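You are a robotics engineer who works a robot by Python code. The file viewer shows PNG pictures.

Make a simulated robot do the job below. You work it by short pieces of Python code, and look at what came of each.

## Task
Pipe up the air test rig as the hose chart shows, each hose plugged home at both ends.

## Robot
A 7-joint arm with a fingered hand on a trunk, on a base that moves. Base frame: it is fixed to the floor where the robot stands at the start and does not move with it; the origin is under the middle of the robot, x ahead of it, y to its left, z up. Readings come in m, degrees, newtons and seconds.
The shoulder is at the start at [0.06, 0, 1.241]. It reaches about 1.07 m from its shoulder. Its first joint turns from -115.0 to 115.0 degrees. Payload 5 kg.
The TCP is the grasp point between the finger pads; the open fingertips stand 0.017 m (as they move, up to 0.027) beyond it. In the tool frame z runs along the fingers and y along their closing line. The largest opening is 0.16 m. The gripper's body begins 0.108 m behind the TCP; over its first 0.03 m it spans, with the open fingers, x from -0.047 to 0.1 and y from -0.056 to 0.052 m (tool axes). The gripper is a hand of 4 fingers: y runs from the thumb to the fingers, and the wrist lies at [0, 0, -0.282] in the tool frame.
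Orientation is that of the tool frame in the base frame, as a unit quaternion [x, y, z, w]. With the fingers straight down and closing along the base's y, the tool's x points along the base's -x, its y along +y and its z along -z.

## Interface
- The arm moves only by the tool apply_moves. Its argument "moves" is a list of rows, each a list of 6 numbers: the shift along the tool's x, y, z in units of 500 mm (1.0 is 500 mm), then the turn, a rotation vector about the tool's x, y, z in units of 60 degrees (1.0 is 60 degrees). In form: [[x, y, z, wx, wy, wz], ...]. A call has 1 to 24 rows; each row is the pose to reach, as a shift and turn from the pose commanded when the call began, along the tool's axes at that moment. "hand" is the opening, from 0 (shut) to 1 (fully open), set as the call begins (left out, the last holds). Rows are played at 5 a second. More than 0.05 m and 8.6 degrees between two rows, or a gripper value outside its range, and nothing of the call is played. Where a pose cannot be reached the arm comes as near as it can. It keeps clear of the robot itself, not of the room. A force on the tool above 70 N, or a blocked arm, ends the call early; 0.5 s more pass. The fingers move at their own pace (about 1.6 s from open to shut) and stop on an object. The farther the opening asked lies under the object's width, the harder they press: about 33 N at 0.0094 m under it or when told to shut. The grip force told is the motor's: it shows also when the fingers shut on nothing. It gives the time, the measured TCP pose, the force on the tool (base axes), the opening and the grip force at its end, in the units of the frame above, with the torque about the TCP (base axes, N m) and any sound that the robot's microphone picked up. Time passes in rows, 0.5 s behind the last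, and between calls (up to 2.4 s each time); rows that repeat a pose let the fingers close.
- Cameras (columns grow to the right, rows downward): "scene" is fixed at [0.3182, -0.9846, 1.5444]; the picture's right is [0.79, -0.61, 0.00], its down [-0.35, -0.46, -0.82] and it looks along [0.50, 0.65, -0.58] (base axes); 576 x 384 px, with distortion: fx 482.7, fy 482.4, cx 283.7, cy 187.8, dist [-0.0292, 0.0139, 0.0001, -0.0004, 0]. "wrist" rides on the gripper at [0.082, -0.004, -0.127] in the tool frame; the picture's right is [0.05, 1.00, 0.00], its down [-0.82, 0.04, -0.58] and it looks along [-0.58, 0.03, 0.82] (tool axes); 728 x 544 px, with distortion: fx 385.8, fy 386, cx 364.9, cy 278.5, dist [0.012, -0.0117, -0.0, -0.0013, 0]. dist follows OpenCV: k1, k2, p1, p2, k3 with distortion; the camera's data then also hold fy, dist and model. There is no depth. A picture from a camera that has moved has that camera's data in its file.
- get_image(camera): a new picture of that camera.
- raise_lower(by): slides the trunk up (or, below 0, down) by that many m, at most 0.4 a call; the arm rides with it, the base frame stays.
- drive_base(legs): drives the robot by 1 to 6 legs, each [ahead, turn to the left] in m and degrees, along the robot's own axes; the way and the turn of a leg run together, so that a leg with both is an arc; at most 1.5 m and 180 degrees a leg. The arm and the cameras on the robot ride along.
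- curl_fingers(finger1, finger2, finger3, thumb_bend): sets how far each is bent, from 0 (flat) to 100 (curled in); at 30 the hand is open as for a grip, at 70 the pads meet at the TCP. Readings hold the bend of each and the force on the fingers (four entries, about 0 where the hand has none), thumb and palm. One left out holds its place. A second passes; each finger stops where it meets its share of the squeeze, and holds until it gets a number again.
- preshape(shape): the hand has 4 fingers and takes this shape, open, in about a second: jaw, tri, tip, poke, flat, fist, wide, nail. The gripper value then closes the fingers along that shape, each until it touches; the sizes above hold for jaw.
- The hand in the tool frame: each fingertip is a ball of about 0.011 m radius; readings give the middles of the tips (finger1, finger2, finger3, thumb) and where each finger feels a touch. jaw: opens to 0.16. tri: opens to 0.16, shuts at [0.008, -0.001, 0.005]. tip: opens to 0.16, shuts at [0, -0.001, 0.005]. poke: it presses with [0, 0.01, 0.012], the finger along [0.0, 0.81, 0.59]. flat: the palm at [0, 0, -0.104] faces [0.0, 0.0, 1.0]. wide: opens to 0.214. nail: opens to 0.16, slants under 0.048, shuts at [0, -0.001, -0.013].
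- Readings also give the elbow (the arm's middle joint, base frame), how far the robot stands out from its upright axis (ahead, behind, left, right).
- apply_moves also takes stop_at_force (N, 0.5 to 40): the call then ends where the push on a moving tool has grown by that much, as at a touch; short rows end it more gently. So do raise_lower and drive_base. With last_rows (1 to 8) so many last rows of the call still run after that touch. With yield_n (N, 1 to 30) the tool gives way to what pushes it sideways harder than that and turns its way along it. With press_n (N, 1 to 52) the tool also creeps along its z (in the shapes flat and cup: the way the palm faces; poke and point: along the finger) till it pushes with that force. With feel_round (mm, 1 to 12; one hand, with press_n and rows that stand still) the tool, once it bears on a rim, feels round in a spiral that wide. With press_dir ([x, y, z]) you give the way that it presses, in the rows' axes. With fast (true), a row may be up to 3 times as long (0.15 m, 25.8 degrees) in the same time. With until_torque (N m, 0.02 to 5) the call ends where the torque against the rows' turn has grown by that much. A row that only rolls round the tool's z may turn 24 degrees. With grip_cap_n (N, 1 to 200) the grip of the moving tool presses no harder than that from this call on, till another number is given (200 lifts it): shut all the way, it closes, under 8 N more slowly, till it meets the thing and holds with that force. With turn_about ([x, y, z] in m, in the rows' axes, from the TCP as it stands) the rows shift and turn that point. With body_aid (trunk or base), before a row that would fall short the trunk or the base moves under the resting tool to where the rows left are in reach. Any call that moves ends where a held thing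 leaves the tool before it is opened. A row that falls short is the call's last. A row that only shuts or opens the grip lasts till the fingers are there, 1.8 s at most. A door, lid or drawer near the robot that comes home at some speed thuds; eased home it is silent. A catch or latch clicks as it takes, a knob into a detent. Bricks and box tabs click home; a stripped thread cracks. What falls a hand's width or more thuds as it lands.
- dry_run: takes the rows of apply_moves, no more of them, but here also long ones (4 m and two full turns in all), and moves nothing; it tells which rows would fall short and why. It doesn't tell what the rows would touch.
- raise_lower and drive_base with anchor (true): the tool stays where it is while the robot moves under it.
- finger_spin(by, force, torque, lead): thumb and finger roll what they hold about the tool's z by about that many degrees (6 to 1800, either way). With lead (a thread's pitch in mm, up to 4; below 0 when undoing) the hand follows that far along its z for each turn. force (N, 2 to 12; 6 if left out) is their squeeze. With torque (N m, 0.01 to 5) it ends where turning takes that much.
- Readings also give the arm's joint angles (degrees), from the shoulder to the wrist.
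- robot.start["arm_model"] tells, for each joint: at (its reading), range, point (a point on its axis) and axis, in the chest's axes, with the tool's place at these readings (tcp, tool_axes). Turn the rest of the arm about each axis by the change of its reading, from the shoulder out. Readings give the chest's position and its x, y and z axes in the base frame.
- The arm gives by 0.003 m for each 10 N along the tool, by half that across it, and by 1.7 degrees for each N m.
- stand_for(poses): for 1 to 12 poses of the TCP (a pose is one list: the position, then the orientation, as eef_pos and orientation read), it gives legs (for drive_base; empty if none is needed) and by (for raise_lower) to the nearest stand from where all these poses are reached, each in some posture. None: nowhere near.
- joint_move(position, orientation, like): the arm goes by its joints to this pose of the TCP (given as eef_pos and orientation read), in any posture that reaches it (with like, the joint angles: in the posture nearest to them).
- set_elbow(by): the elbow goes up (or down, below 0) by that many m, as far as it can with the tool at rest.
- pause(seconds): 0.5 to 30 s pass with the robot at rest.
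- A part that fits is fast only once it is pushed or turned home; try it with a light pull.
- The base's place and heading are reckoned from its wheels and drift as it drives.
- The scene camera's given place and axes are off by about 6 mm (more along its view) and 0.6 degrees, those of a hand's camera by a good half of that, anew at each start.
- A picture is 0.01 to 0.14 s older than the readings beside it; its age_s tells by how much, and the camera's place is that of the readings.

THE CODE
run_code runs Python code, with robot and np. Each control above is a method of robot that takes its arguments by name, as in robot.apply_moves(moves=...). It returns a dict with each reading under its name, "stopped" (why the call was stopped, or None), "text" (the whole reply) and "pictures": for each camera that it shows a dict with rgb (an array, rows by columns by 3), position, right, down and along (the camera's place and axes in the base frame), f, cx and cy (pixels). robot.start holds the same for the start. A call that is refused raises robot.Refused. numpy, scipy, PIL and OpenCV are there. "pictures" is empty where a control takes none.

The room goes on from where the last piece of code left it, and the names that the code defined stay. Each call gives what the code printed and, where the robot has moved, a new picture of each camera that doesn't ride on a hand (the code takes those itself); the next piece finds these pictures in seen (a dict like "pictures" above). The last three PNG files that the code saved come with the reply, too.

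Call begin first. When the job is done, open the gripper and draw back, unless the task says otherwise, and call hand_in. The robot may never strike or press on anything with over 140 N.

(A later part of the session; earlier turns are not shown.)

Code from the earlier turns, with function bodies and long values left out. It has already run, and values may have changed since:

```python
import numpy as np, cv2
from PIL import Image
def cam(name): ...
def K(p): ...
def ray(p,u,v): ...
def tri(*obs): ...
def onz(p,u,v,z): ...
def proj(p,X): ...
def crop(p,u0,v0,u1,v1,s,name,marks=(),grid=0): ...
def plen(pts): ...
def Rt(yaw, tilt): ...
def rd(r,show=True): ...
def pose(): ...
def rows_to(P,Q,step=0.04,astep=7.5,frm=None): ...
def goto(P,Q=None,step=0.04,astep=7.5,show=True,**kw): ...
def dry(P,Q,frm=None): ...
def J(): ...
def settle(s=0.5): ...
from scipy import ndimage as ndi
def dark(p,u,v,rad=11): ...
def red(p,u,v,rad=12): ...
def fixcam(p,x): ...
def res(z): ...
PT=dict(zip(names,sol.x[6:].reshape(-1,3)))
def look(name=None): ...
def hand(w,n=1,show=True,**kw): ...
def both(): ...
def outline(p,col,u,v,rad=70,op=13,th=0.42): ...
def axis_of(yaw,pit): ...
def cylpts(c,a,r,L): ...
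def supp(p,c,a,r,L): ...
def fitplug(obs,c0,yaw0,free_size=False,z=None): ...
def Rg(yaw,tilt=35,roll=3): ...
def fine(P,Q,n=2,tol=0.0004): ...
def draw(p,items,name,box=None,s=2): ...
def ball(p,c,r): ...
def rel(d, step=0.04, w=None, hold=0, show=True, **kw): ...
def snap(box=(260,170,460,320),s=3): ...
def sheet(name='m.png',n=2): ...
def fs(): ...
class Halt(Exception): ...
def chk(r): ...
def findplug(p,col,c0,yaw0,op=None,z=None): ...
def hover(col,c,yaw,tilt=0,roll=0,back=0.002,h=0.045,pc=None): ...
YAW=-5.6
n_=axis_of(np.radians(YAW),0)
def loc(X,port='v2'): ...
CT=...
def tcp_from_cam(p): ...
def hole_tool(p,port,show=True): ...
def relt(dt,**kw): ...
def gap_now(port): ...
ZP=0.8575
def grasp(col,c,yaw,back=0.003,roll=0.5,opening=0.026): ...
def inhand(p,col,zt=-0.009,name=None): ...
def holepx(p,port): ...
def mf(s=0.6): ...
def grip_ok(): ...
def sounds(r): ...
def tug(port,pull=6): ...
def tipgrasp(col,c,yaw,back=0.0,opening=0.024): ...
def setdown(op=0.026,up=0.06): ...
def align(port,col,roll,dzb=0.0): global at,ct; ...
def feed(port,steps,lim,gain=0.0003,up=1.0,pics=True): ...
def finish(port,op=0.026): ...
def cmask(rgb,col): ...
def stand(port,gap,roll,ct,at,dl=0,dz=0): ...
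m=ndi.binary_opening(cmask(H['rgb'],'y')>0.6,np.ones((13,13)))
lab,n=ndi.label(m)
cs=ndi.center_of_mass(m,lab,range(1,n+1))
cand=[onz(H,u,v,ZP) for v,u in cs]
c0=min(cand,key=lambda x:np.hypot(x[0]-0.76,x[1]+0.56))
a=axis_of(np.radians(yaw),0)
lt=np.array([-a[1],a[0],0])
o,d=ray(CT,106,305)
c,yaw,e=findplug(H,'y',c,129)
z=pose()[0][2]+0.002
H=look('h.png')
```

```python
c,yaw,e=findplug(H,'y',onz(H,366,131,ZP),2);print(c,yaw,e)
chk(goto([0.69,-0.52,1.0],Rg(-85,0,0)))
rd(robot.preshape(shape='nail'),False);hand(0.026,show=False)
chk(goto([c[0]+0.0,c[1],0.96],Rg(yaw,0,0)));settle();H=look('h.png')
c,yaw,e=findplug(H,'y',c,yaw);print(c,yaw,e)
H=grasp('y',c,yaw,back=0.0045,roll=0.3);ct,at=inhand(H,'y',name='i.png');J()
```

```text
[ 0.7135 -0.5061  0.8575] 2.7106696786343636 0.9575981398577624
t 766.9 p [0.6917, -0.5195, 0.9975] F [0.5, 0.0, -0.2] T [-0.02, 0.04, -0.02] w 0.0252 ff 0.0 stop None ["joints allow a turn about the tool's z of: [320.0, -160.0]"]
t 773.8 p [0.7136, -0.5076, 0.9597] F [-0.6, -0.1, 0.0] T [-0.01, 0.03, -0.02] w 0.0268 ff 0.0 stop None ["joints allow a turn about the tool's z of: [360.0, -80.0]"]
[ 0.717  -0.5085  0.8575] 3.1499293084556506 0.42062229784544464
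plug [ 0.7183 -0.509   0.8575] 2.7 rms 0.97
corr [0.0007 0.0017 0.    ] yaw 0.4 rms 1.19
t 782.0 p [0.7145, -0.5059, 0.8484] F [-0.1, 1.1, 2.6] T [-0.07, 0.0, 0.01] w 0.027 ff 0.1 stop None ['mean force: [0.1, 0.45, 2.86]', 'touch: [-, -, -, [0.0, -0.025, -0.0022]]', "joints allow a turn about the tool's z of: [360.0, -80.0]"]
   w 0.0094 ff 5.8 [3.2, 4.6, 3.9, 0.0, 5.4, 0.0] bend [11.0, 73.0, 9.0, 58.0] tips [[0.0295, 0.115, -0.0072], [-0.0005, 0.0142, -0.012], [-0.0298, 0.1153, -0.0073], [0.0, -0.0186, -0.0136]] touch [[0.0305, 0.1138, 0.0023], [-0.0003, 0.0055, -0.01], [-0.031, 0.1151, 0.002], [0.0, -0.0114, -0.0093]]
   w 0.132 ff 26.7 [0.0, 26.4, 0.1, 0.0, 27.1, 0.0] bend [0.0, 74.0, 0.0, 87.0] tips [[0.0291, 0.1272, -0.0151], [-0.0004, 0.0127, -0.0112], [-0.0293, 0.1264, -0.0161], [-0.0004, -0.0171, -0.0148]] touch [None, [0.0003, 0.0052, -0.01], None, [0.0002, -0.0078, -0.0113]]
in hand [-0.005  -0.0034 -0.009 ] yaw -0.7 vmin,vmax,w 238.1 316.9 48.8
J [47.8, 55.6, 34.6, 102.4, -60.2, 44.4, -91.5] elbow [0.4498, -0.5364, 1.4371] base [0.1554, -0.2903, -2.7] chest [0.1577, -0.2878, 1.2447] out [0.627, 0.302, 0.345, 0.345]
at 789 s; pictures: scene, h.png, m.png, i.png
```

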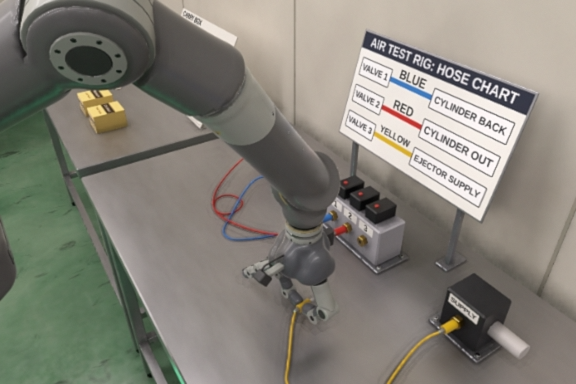

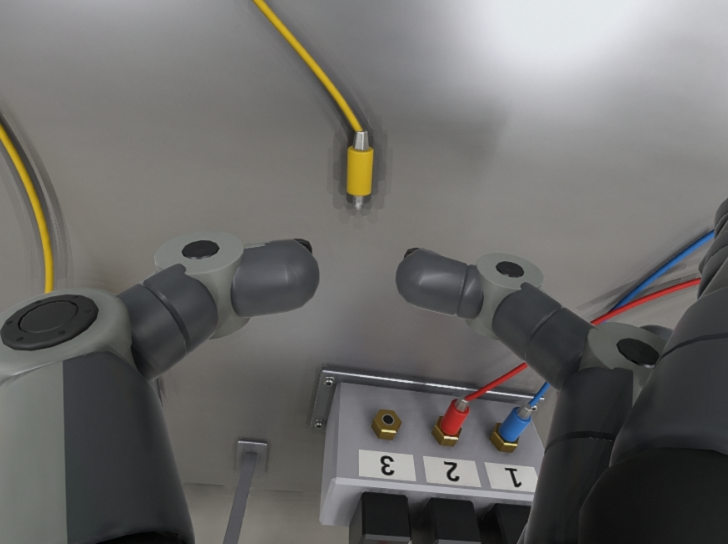

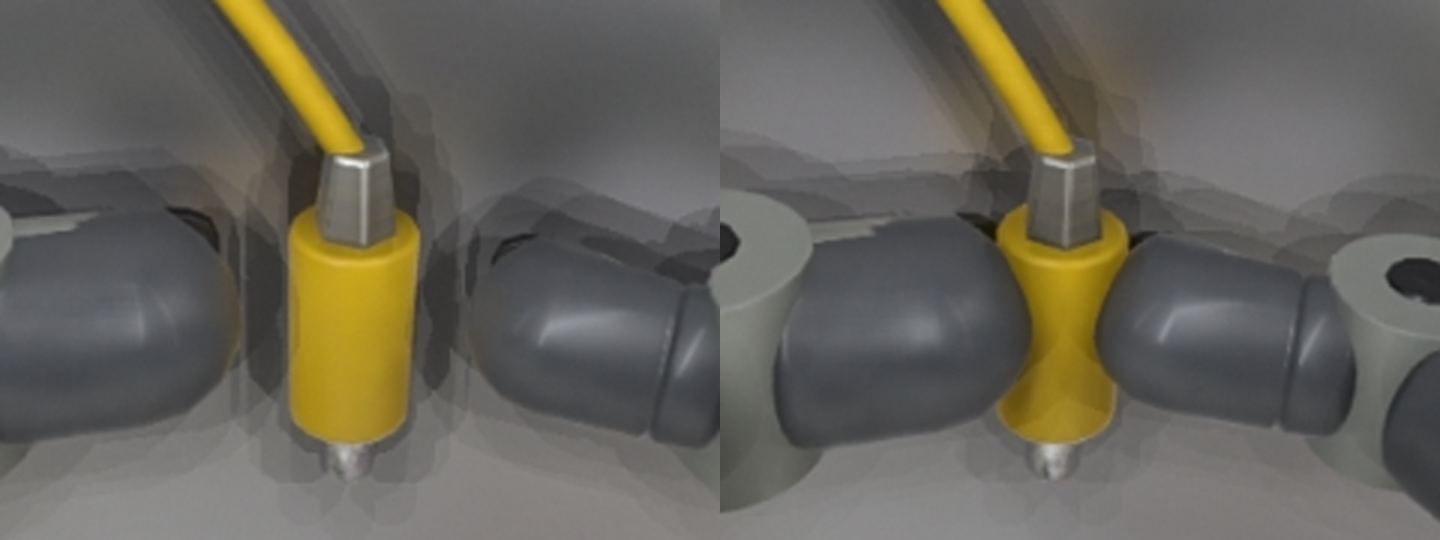

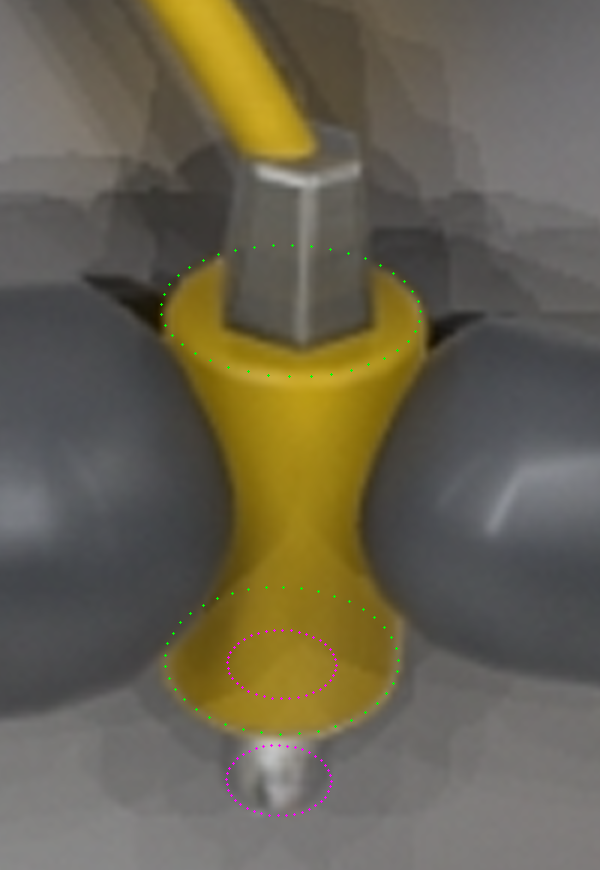

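```python
DY=0.7
chk(rel([0,0,0.05],step=0.02,show=False))
chk(goto([0.76,-0.48,0.925],Rg(YAW,0,35),step=0.012,astep=5))
P,Q=stand('v3',0.05,40,ct,at);dry(*stand('v3',-0.014,40,ct,at));chk(goto(P,Q,step=0.012,astep=5,stop_at_force=4));settle();J()
H=look();draw(H,[(np.array([PT['v3']]),(0,255,0))],'h.png',s=1);ct,at=inhand(H,'y')
d=align('v3','y',40,dzb=0.0007);sheet(n=3);fs()
```

```text
t 791.9 p [0.763, -0.48, 0.9251] F [0.2, -0.2, -0.1] T [0.02, 0.0, -0.02] w 0.1316 ff 25.9 stop None ['touch: [-, [0.0001, 0.0059, -0.0093], -, [-0.0001, -0.008, -0.0118]]', "joints allow a turn about the tool's z of: [360.0, -60.0]"]
every row is in reach
fingertips at the last pose, as now bent (base frame): [[0.86, -0.369, 0.992], [0.881, -0.457, 0.915], [0.92, -0.375, 0.991], [0.879, -0.481, 0.899]]
t 795.2 p [0.8184, -0.4532, 0.8973] F [0.9, -0.2, 0.3] T [0.02, -0.03, 0.0] w 0.1316 ff 26.4 stop None ['touch: [-, [-0.001, 0.0057, -0.009], -, [0.0004, -0.0085, -0.0103]]', "joints allow a turn about the tool's z of: [360.0, -50.0]"]
J [53.7, 78.9, 50.9, 67.9, -38.1, 76.4, -127.7] elbow [0.4577, -0.5939, 1.2942] base [0.1554, -0.2903, -2.7] chest [0.1578, -0.2878, 1.2447] out [0.729, 0.302, 0.345, 0.39]
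in hand [-0.0048 -0.0032 -0.009 ] yaw 0.2 vmin,vmax,w 238.9 316.6 46.2
in hand [-0.0048 -0.0031 -0.009 ] yaw -0.1 vmin,vmax,w 238.9 316.6 46.8
hole px [347.5 357.7] pred [348.6 353.5] tool pred [-0.0472 -0.0026 -0.0076] on ray [-0.0481 -0.004  -0.0085]
  off [-0.0197 -0.0009  0.0005]
in hand [-0.0048 -0.0031 -0.009 ] yaw 0.0 vmin,vmax,w 238.6 316.6 46.2
hole px [348.4 345.6] pred [353.4 346.9] tool pred [-0.0389 -0.0023 -0.0107] on ray [-0.0388 -0.0038 -0.0105]
  off [-0.0104 -0.0007 -0.0015]
in hand [-0.0048 -0.0032 -0.009 ] yaw 0.1 vmin,vmax,w 238.1 316.6 46.2
hole px [350.4 333. ] pred [351.2 330.9] tool pred [-0.032  -0.002  -0.0091] on ray [-0.0325 -0.0032 -0.0096]
  off [-0.0042  0.     -0.0006]
   w 0.1316 ff 26.0 [0.0, 26.0, 0.0, 0.0, 26.6, 0.0] bend [0.0, 74.0, 0.0, 87.0] tips [[0.0298, 0.1266, -0.0153], [-0.0002, 0.0124, -0.0121], [-0.0293, 0.1264, -0.0161], [-0.0004, -0.0171, -0.0148]] touch [None, [-0.0003, 0.0063, -0.0099], None, [0.0001, -0.0081, -0.0107]]
at 801 s; pictures: scene, h.png, m.png
```

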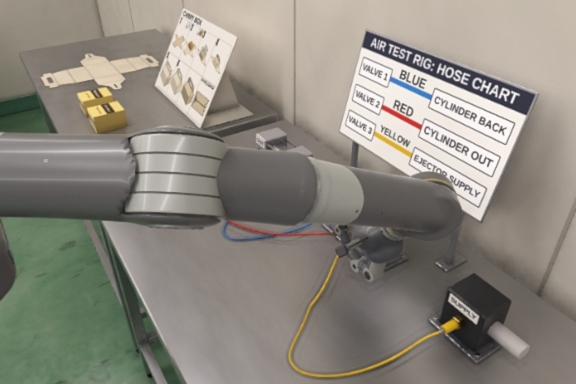

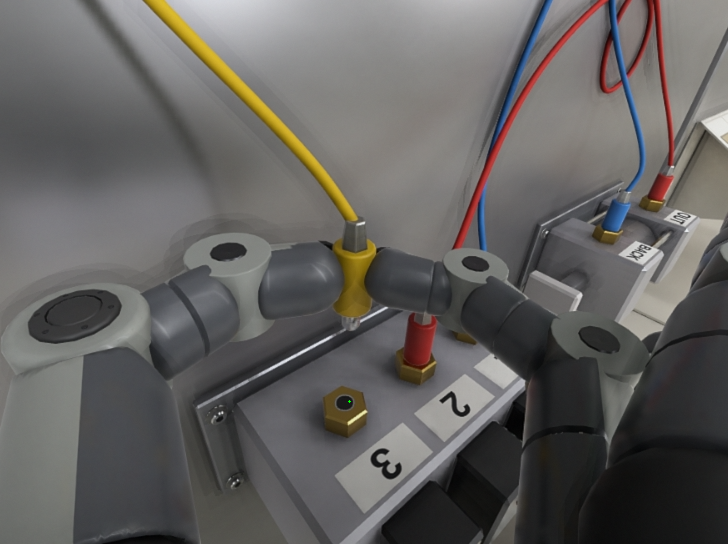

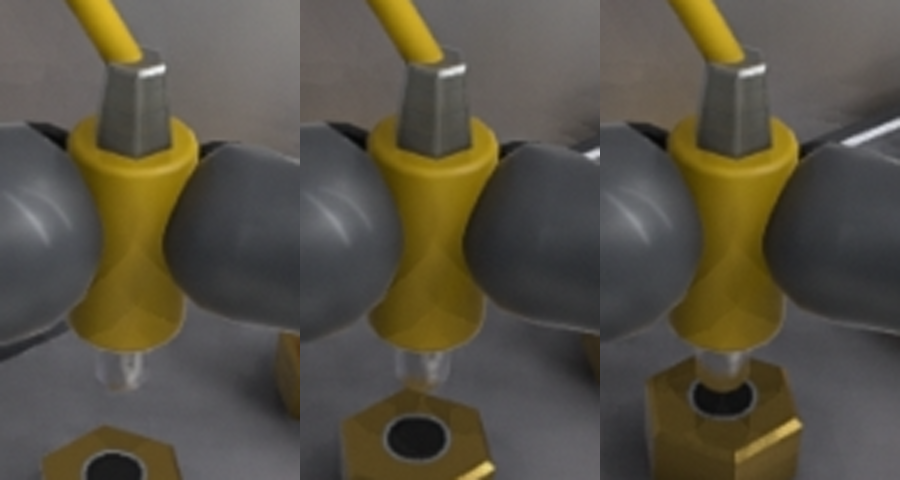

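```python
relt([-0.002,0.0001,0.0009],show=False,hold=1)
try:snd=feed('v3',[0.0015,0.0015]+[0.001]*20,21.0)
finally:sheet(n=6)
fs()
```

```text
gap 0.0004 F [-0.4  0.2 -0.2] ff [0.0, 26.1, 0.1] [26.6, 0.1] [] 
gap -0.0012 F [-0.1 -0.   0.1] ff [0.0, 26.1, 0.1] [26.6, 0.1] [] 
gap -0.0022 F [-0.4  0.2 -0.2] ff [0.0, 26.0, 0.0] [26.5, 0.1] [] 
gap -0.0036 F [-0.3  1.6 -2.8] ff [0.0, 28.5, 0.1] [27.6, 0.0] [] 
gap -0.0052 F [-2.2  0.6 -2.7] ff [0.0, 28.3, 0.1] [28.2, 0.0] [] 
gap -0.0057 F [-2.9  0.5 -1.3] ff [0.1, 28.1, 0.1] [27.4, 0.0] [] 
gap -0.0054 F [-5.3  0.4 -1.1] ff [0.1, 28.3, 0.1] [27.5, 0.0] [] 
gap -0.0058 F [-5.7 -0.5 -0.5] ff [0.0, 28.2, 0.0] [28.2, 0.0] [] 
gap -0.0079 F [-5.5 -0.  -0.1] ff [0.0, 28.6, 0.1] [28.3, 0.0] [] 
gap -0.0084 F [-8.  -0.4  2.1] ff [0.1, 29.2, 0.0] [27.7, 0.1] [] 
gap -0.0093 F [-9.1  0.3  0.4] ff [0.0, 29.4, 0.0] [28.2, 0.0] [] 
gap -0.0097 F [-10.6  -0.8   0.2] ff [0.0, 29.1, 0.1] [28.7, 0.0] [] 
gap -0.0093 F [-12.2  -1.    0.6] ff [0.0, 29.4, 0.0] [28.6, 0.0] [] 
gap -0.0102 F [-14.9  -0.8   0.6] ff [0.0, 29.4, 0.0] [28.7, 0.0] [] 
gap -0.0121 F [-11.6  -0.4  -1.6] ff [0.1, 30.1, 0.0] [29.7, 0.0] [] 
gap -0.0131 F [-11.8   0.4   2. ] ff [0.1, 30.3, 0.0] [28.4, 0.0] ['heard: snap'] 
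   w 0.1299 ff 29.5 [0.1, 30.3, 0.0, 0.0, 28.4, 0.0] bend [0.0, 75.0, 0.0, 88.0] tips [[0.0298, 0.1266, -0.0153], [0.0, 0.0111, -0.0135], [-0.0293, 0.1264, -0.0161], [0.0001, -0.0147, -0.0152]] touch [None, [0.0006, 0.0046, -0.0087], None, [0.0001, -0.0082, -0.0111]]
at 820 s; pictures: scene, m.png
```

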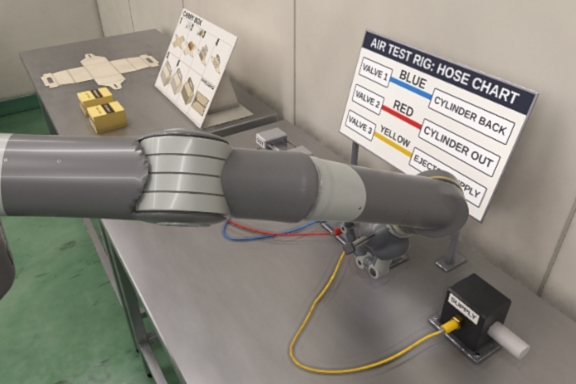

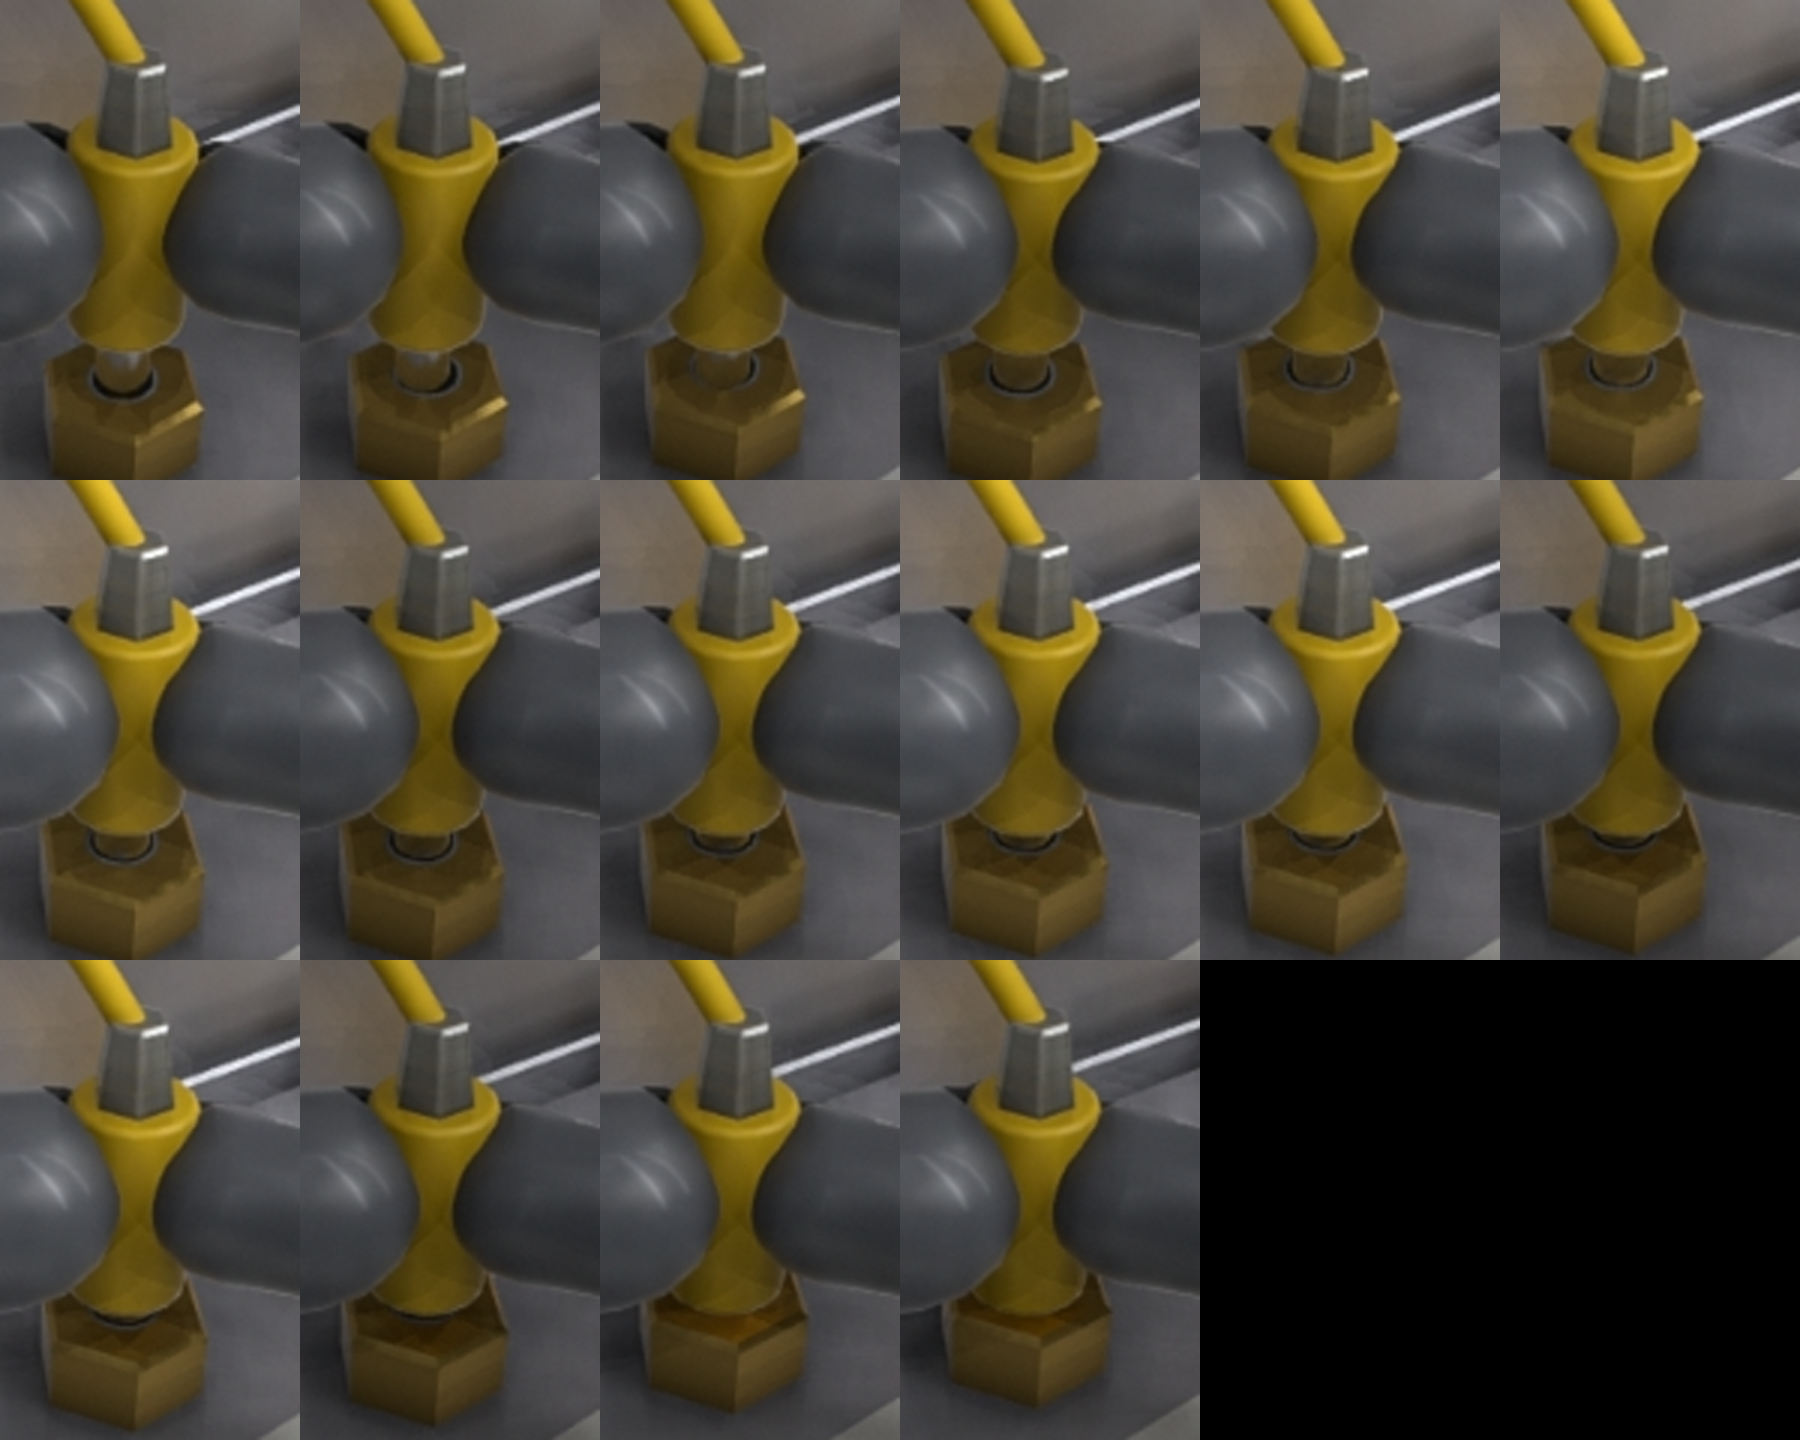

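```python
finish('v3')
chk(goto([0.80,-0.46,1.03],Rg(YAW,0,0)))
rd(robot.preshape(shape='jaw'),False);hand(0.16,show=False)
tiles=[]
for ports,P in[(['v3','v2','v1'],[0.89,-0.42,1.06]),(['back','out'],[0.90,-0.11,1.04]),(['sup'],[0.84,-0.70,1.04])]:
    chk(goto(np.array(P)+[-0.06,0,0.03],Rg(YAW,-8,0),show=False));chk(goto(np.array(P)-[0.02,0,0],Rg(YAW,-8,0),show=False));settle();H=look()
    for n in ports:
        u,v=proj(H,PT[n]-n_*0.008)[0].astype(int)
        t=cv2.resize(H['rgb'][v-45:v+45,u-30:u+30],None,fx=5,fy=5,interpolation=cv2.INTER_CUBIC).copy();cv2.putText(t,n,(5,25),0,0.9,(255,255,255),2);tiles.append(t)
Image.fromarray(np.hstack(tiles)).save('all.png')
```

```text
gap -0.0146 F [-12.2   0.2   0.2] ff [0.0, 30.2, 0.0] [29.1, 0.0] [] 
gap -0.0146 F [-15.3  -1.    0.5] ff [0.0, 30.0, 0.1] [29.3, 0.0] [] 
gap -0.0147 F [-18.9  -1.    0.7] ff [0.0, 30.3, 0.0] [29.5, 0.0] [] 
pull: gap -0.0141 F [ 6.8 -0.5  0.2]
rest: gap -0.0141 F [ 2.  -1.5  2.5]
t 841.4 p [0.8453, -0.4753, 0.9605] F [-0.7, -0.8, -0.1] T [-0.01, 0.03, 0.03] w 0.0261 ff 0.1 stop None ["joints allow a turn about the tool's z of: [360.0, -40.0]"]
t 843.5 p [0.801, -0.4579, 1.0297] F [-0.5, -1.0, -0.4] T [0.02, -0.01, -0.02] w 0.0261 ff 0.1 stop None ["joints allow a turn about the tool's z of: [360.0, -80.0]"]
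at 855 s; pictures: scene, m.png, h.png, all.png
```

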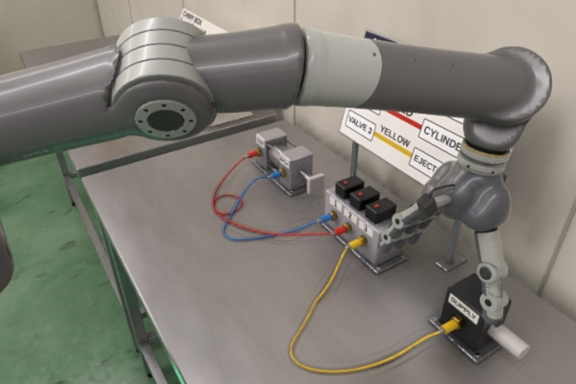

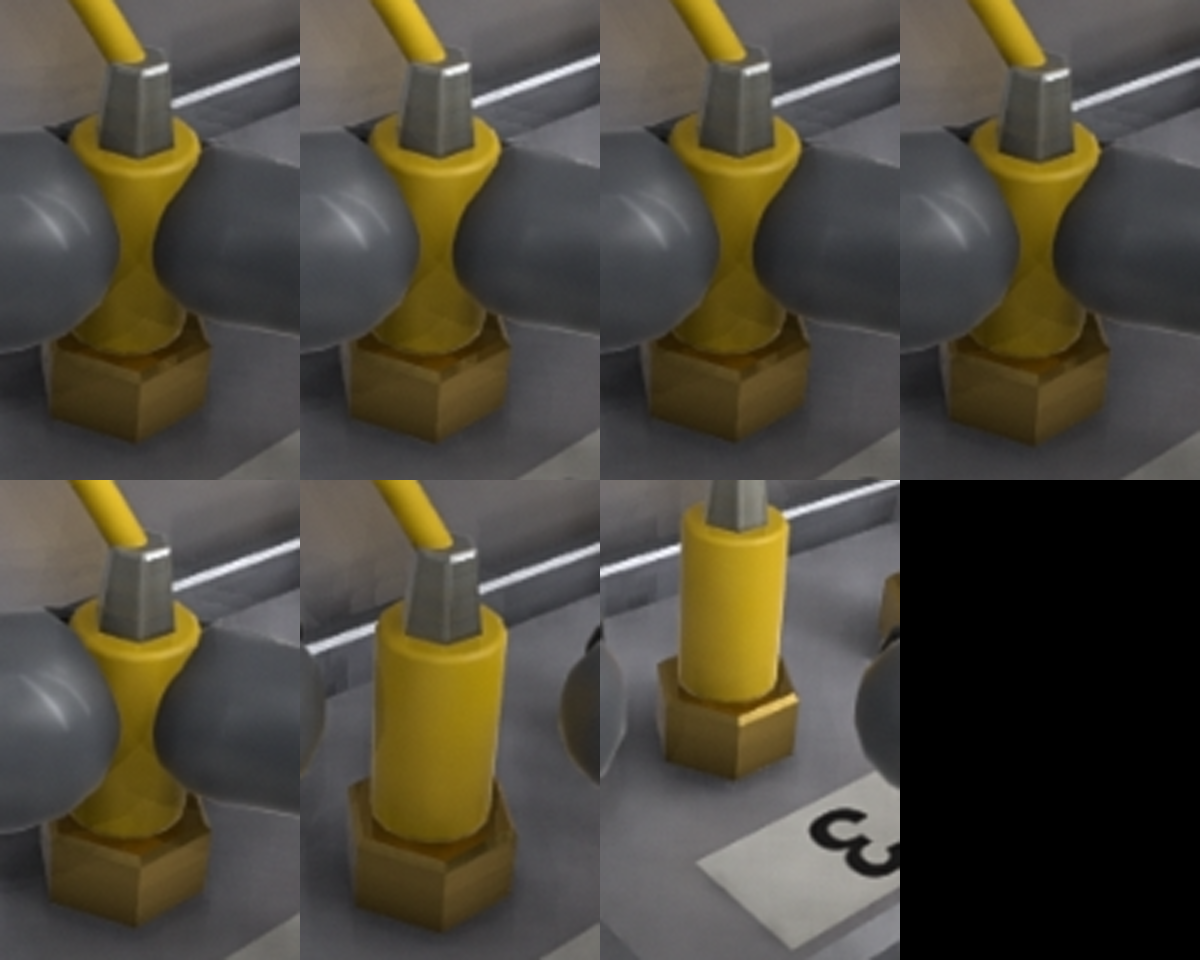

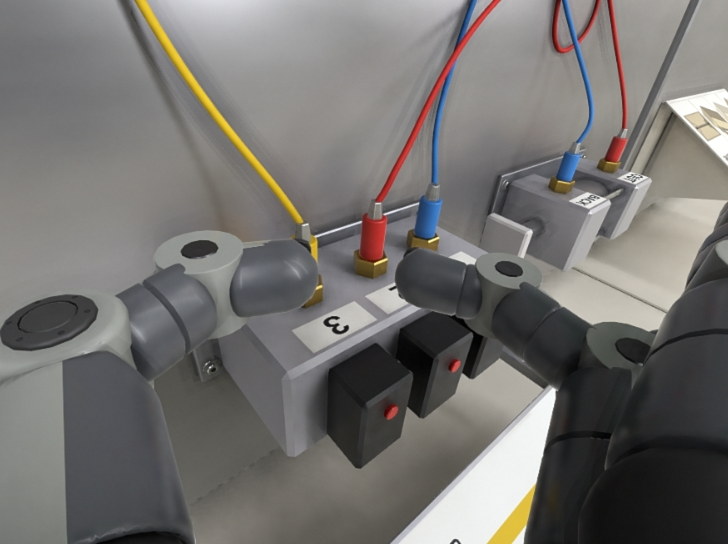

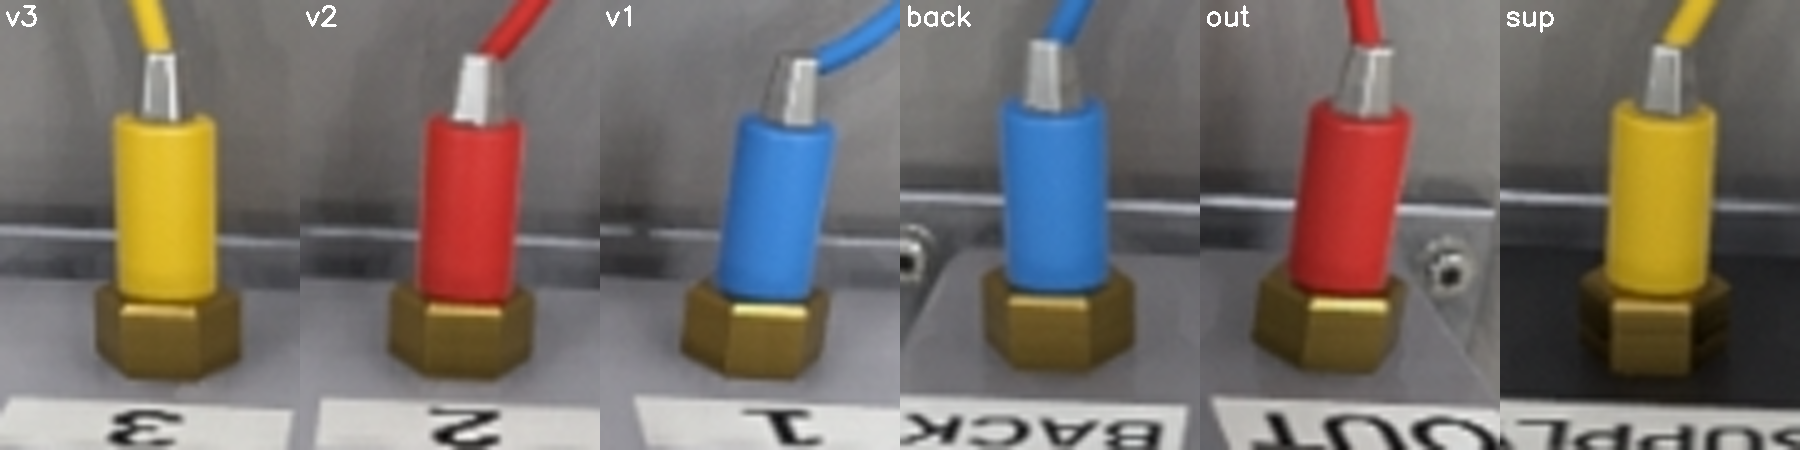

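```python
chk(goto([0.68,-0.58,1.15],Rg(YAW,0,0),show=False))
chk(goto([0.56,-0.33,1.22],Rg(YAW,0,0)));settle(2);J()
S=cam('scene');Image.fromarray(S['rgb']).resize((1440,960),Image.LANCZOS).save('s.png');H=look('h.png')
```

```text
t 858.6 p [0.5626, -0.3273, 1.2148] F [-0.2, -0.5, 0.3] T [0.01, 0.04, -0.02] w 0.1597 ff 0.1 stop None ["joints allow a turn about the tool's z of: [300.0, -50.0]"]
J [64.0, -16.2, 52.6, 126.2, -6.9, 76.2, -127.3] elbow [0.2158, -0.2007, 1.6311] base [0.1554, -0.2903, -2.7] chest [0.1584, -0.2887, 1.2537] out [0.472, 0.302, 0.345, 0.345]
at 861 s; pictures: scene, s.png, h.png
```

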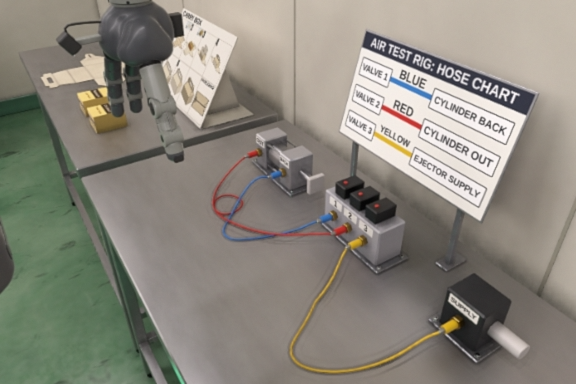

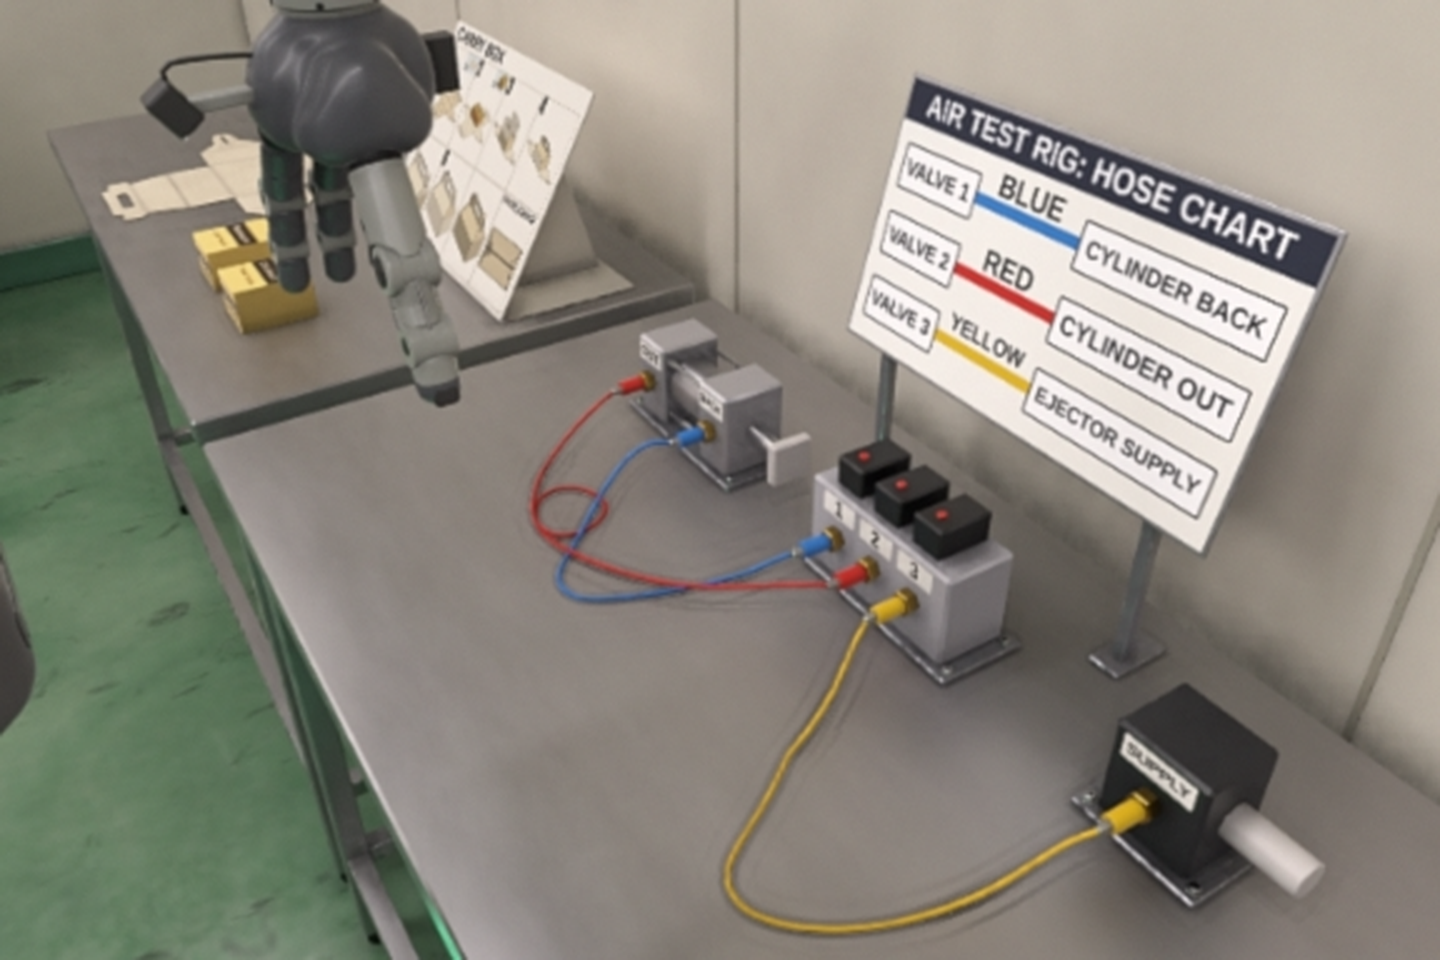

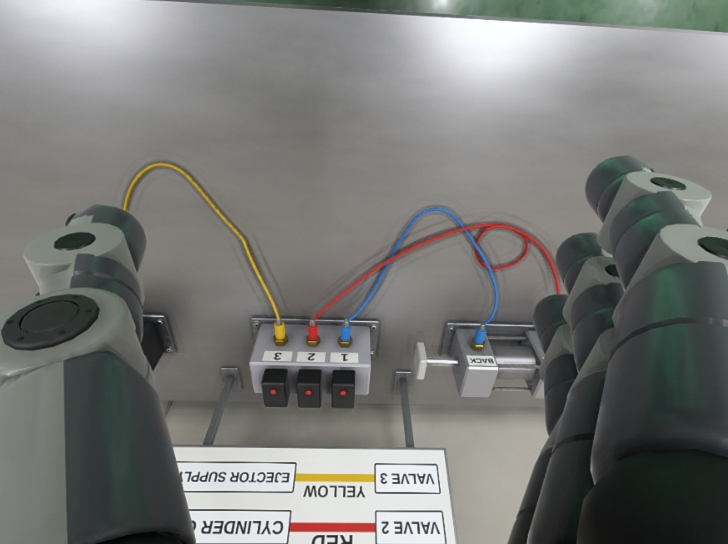

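Request:
hand_in()

```text
Handed in.
```

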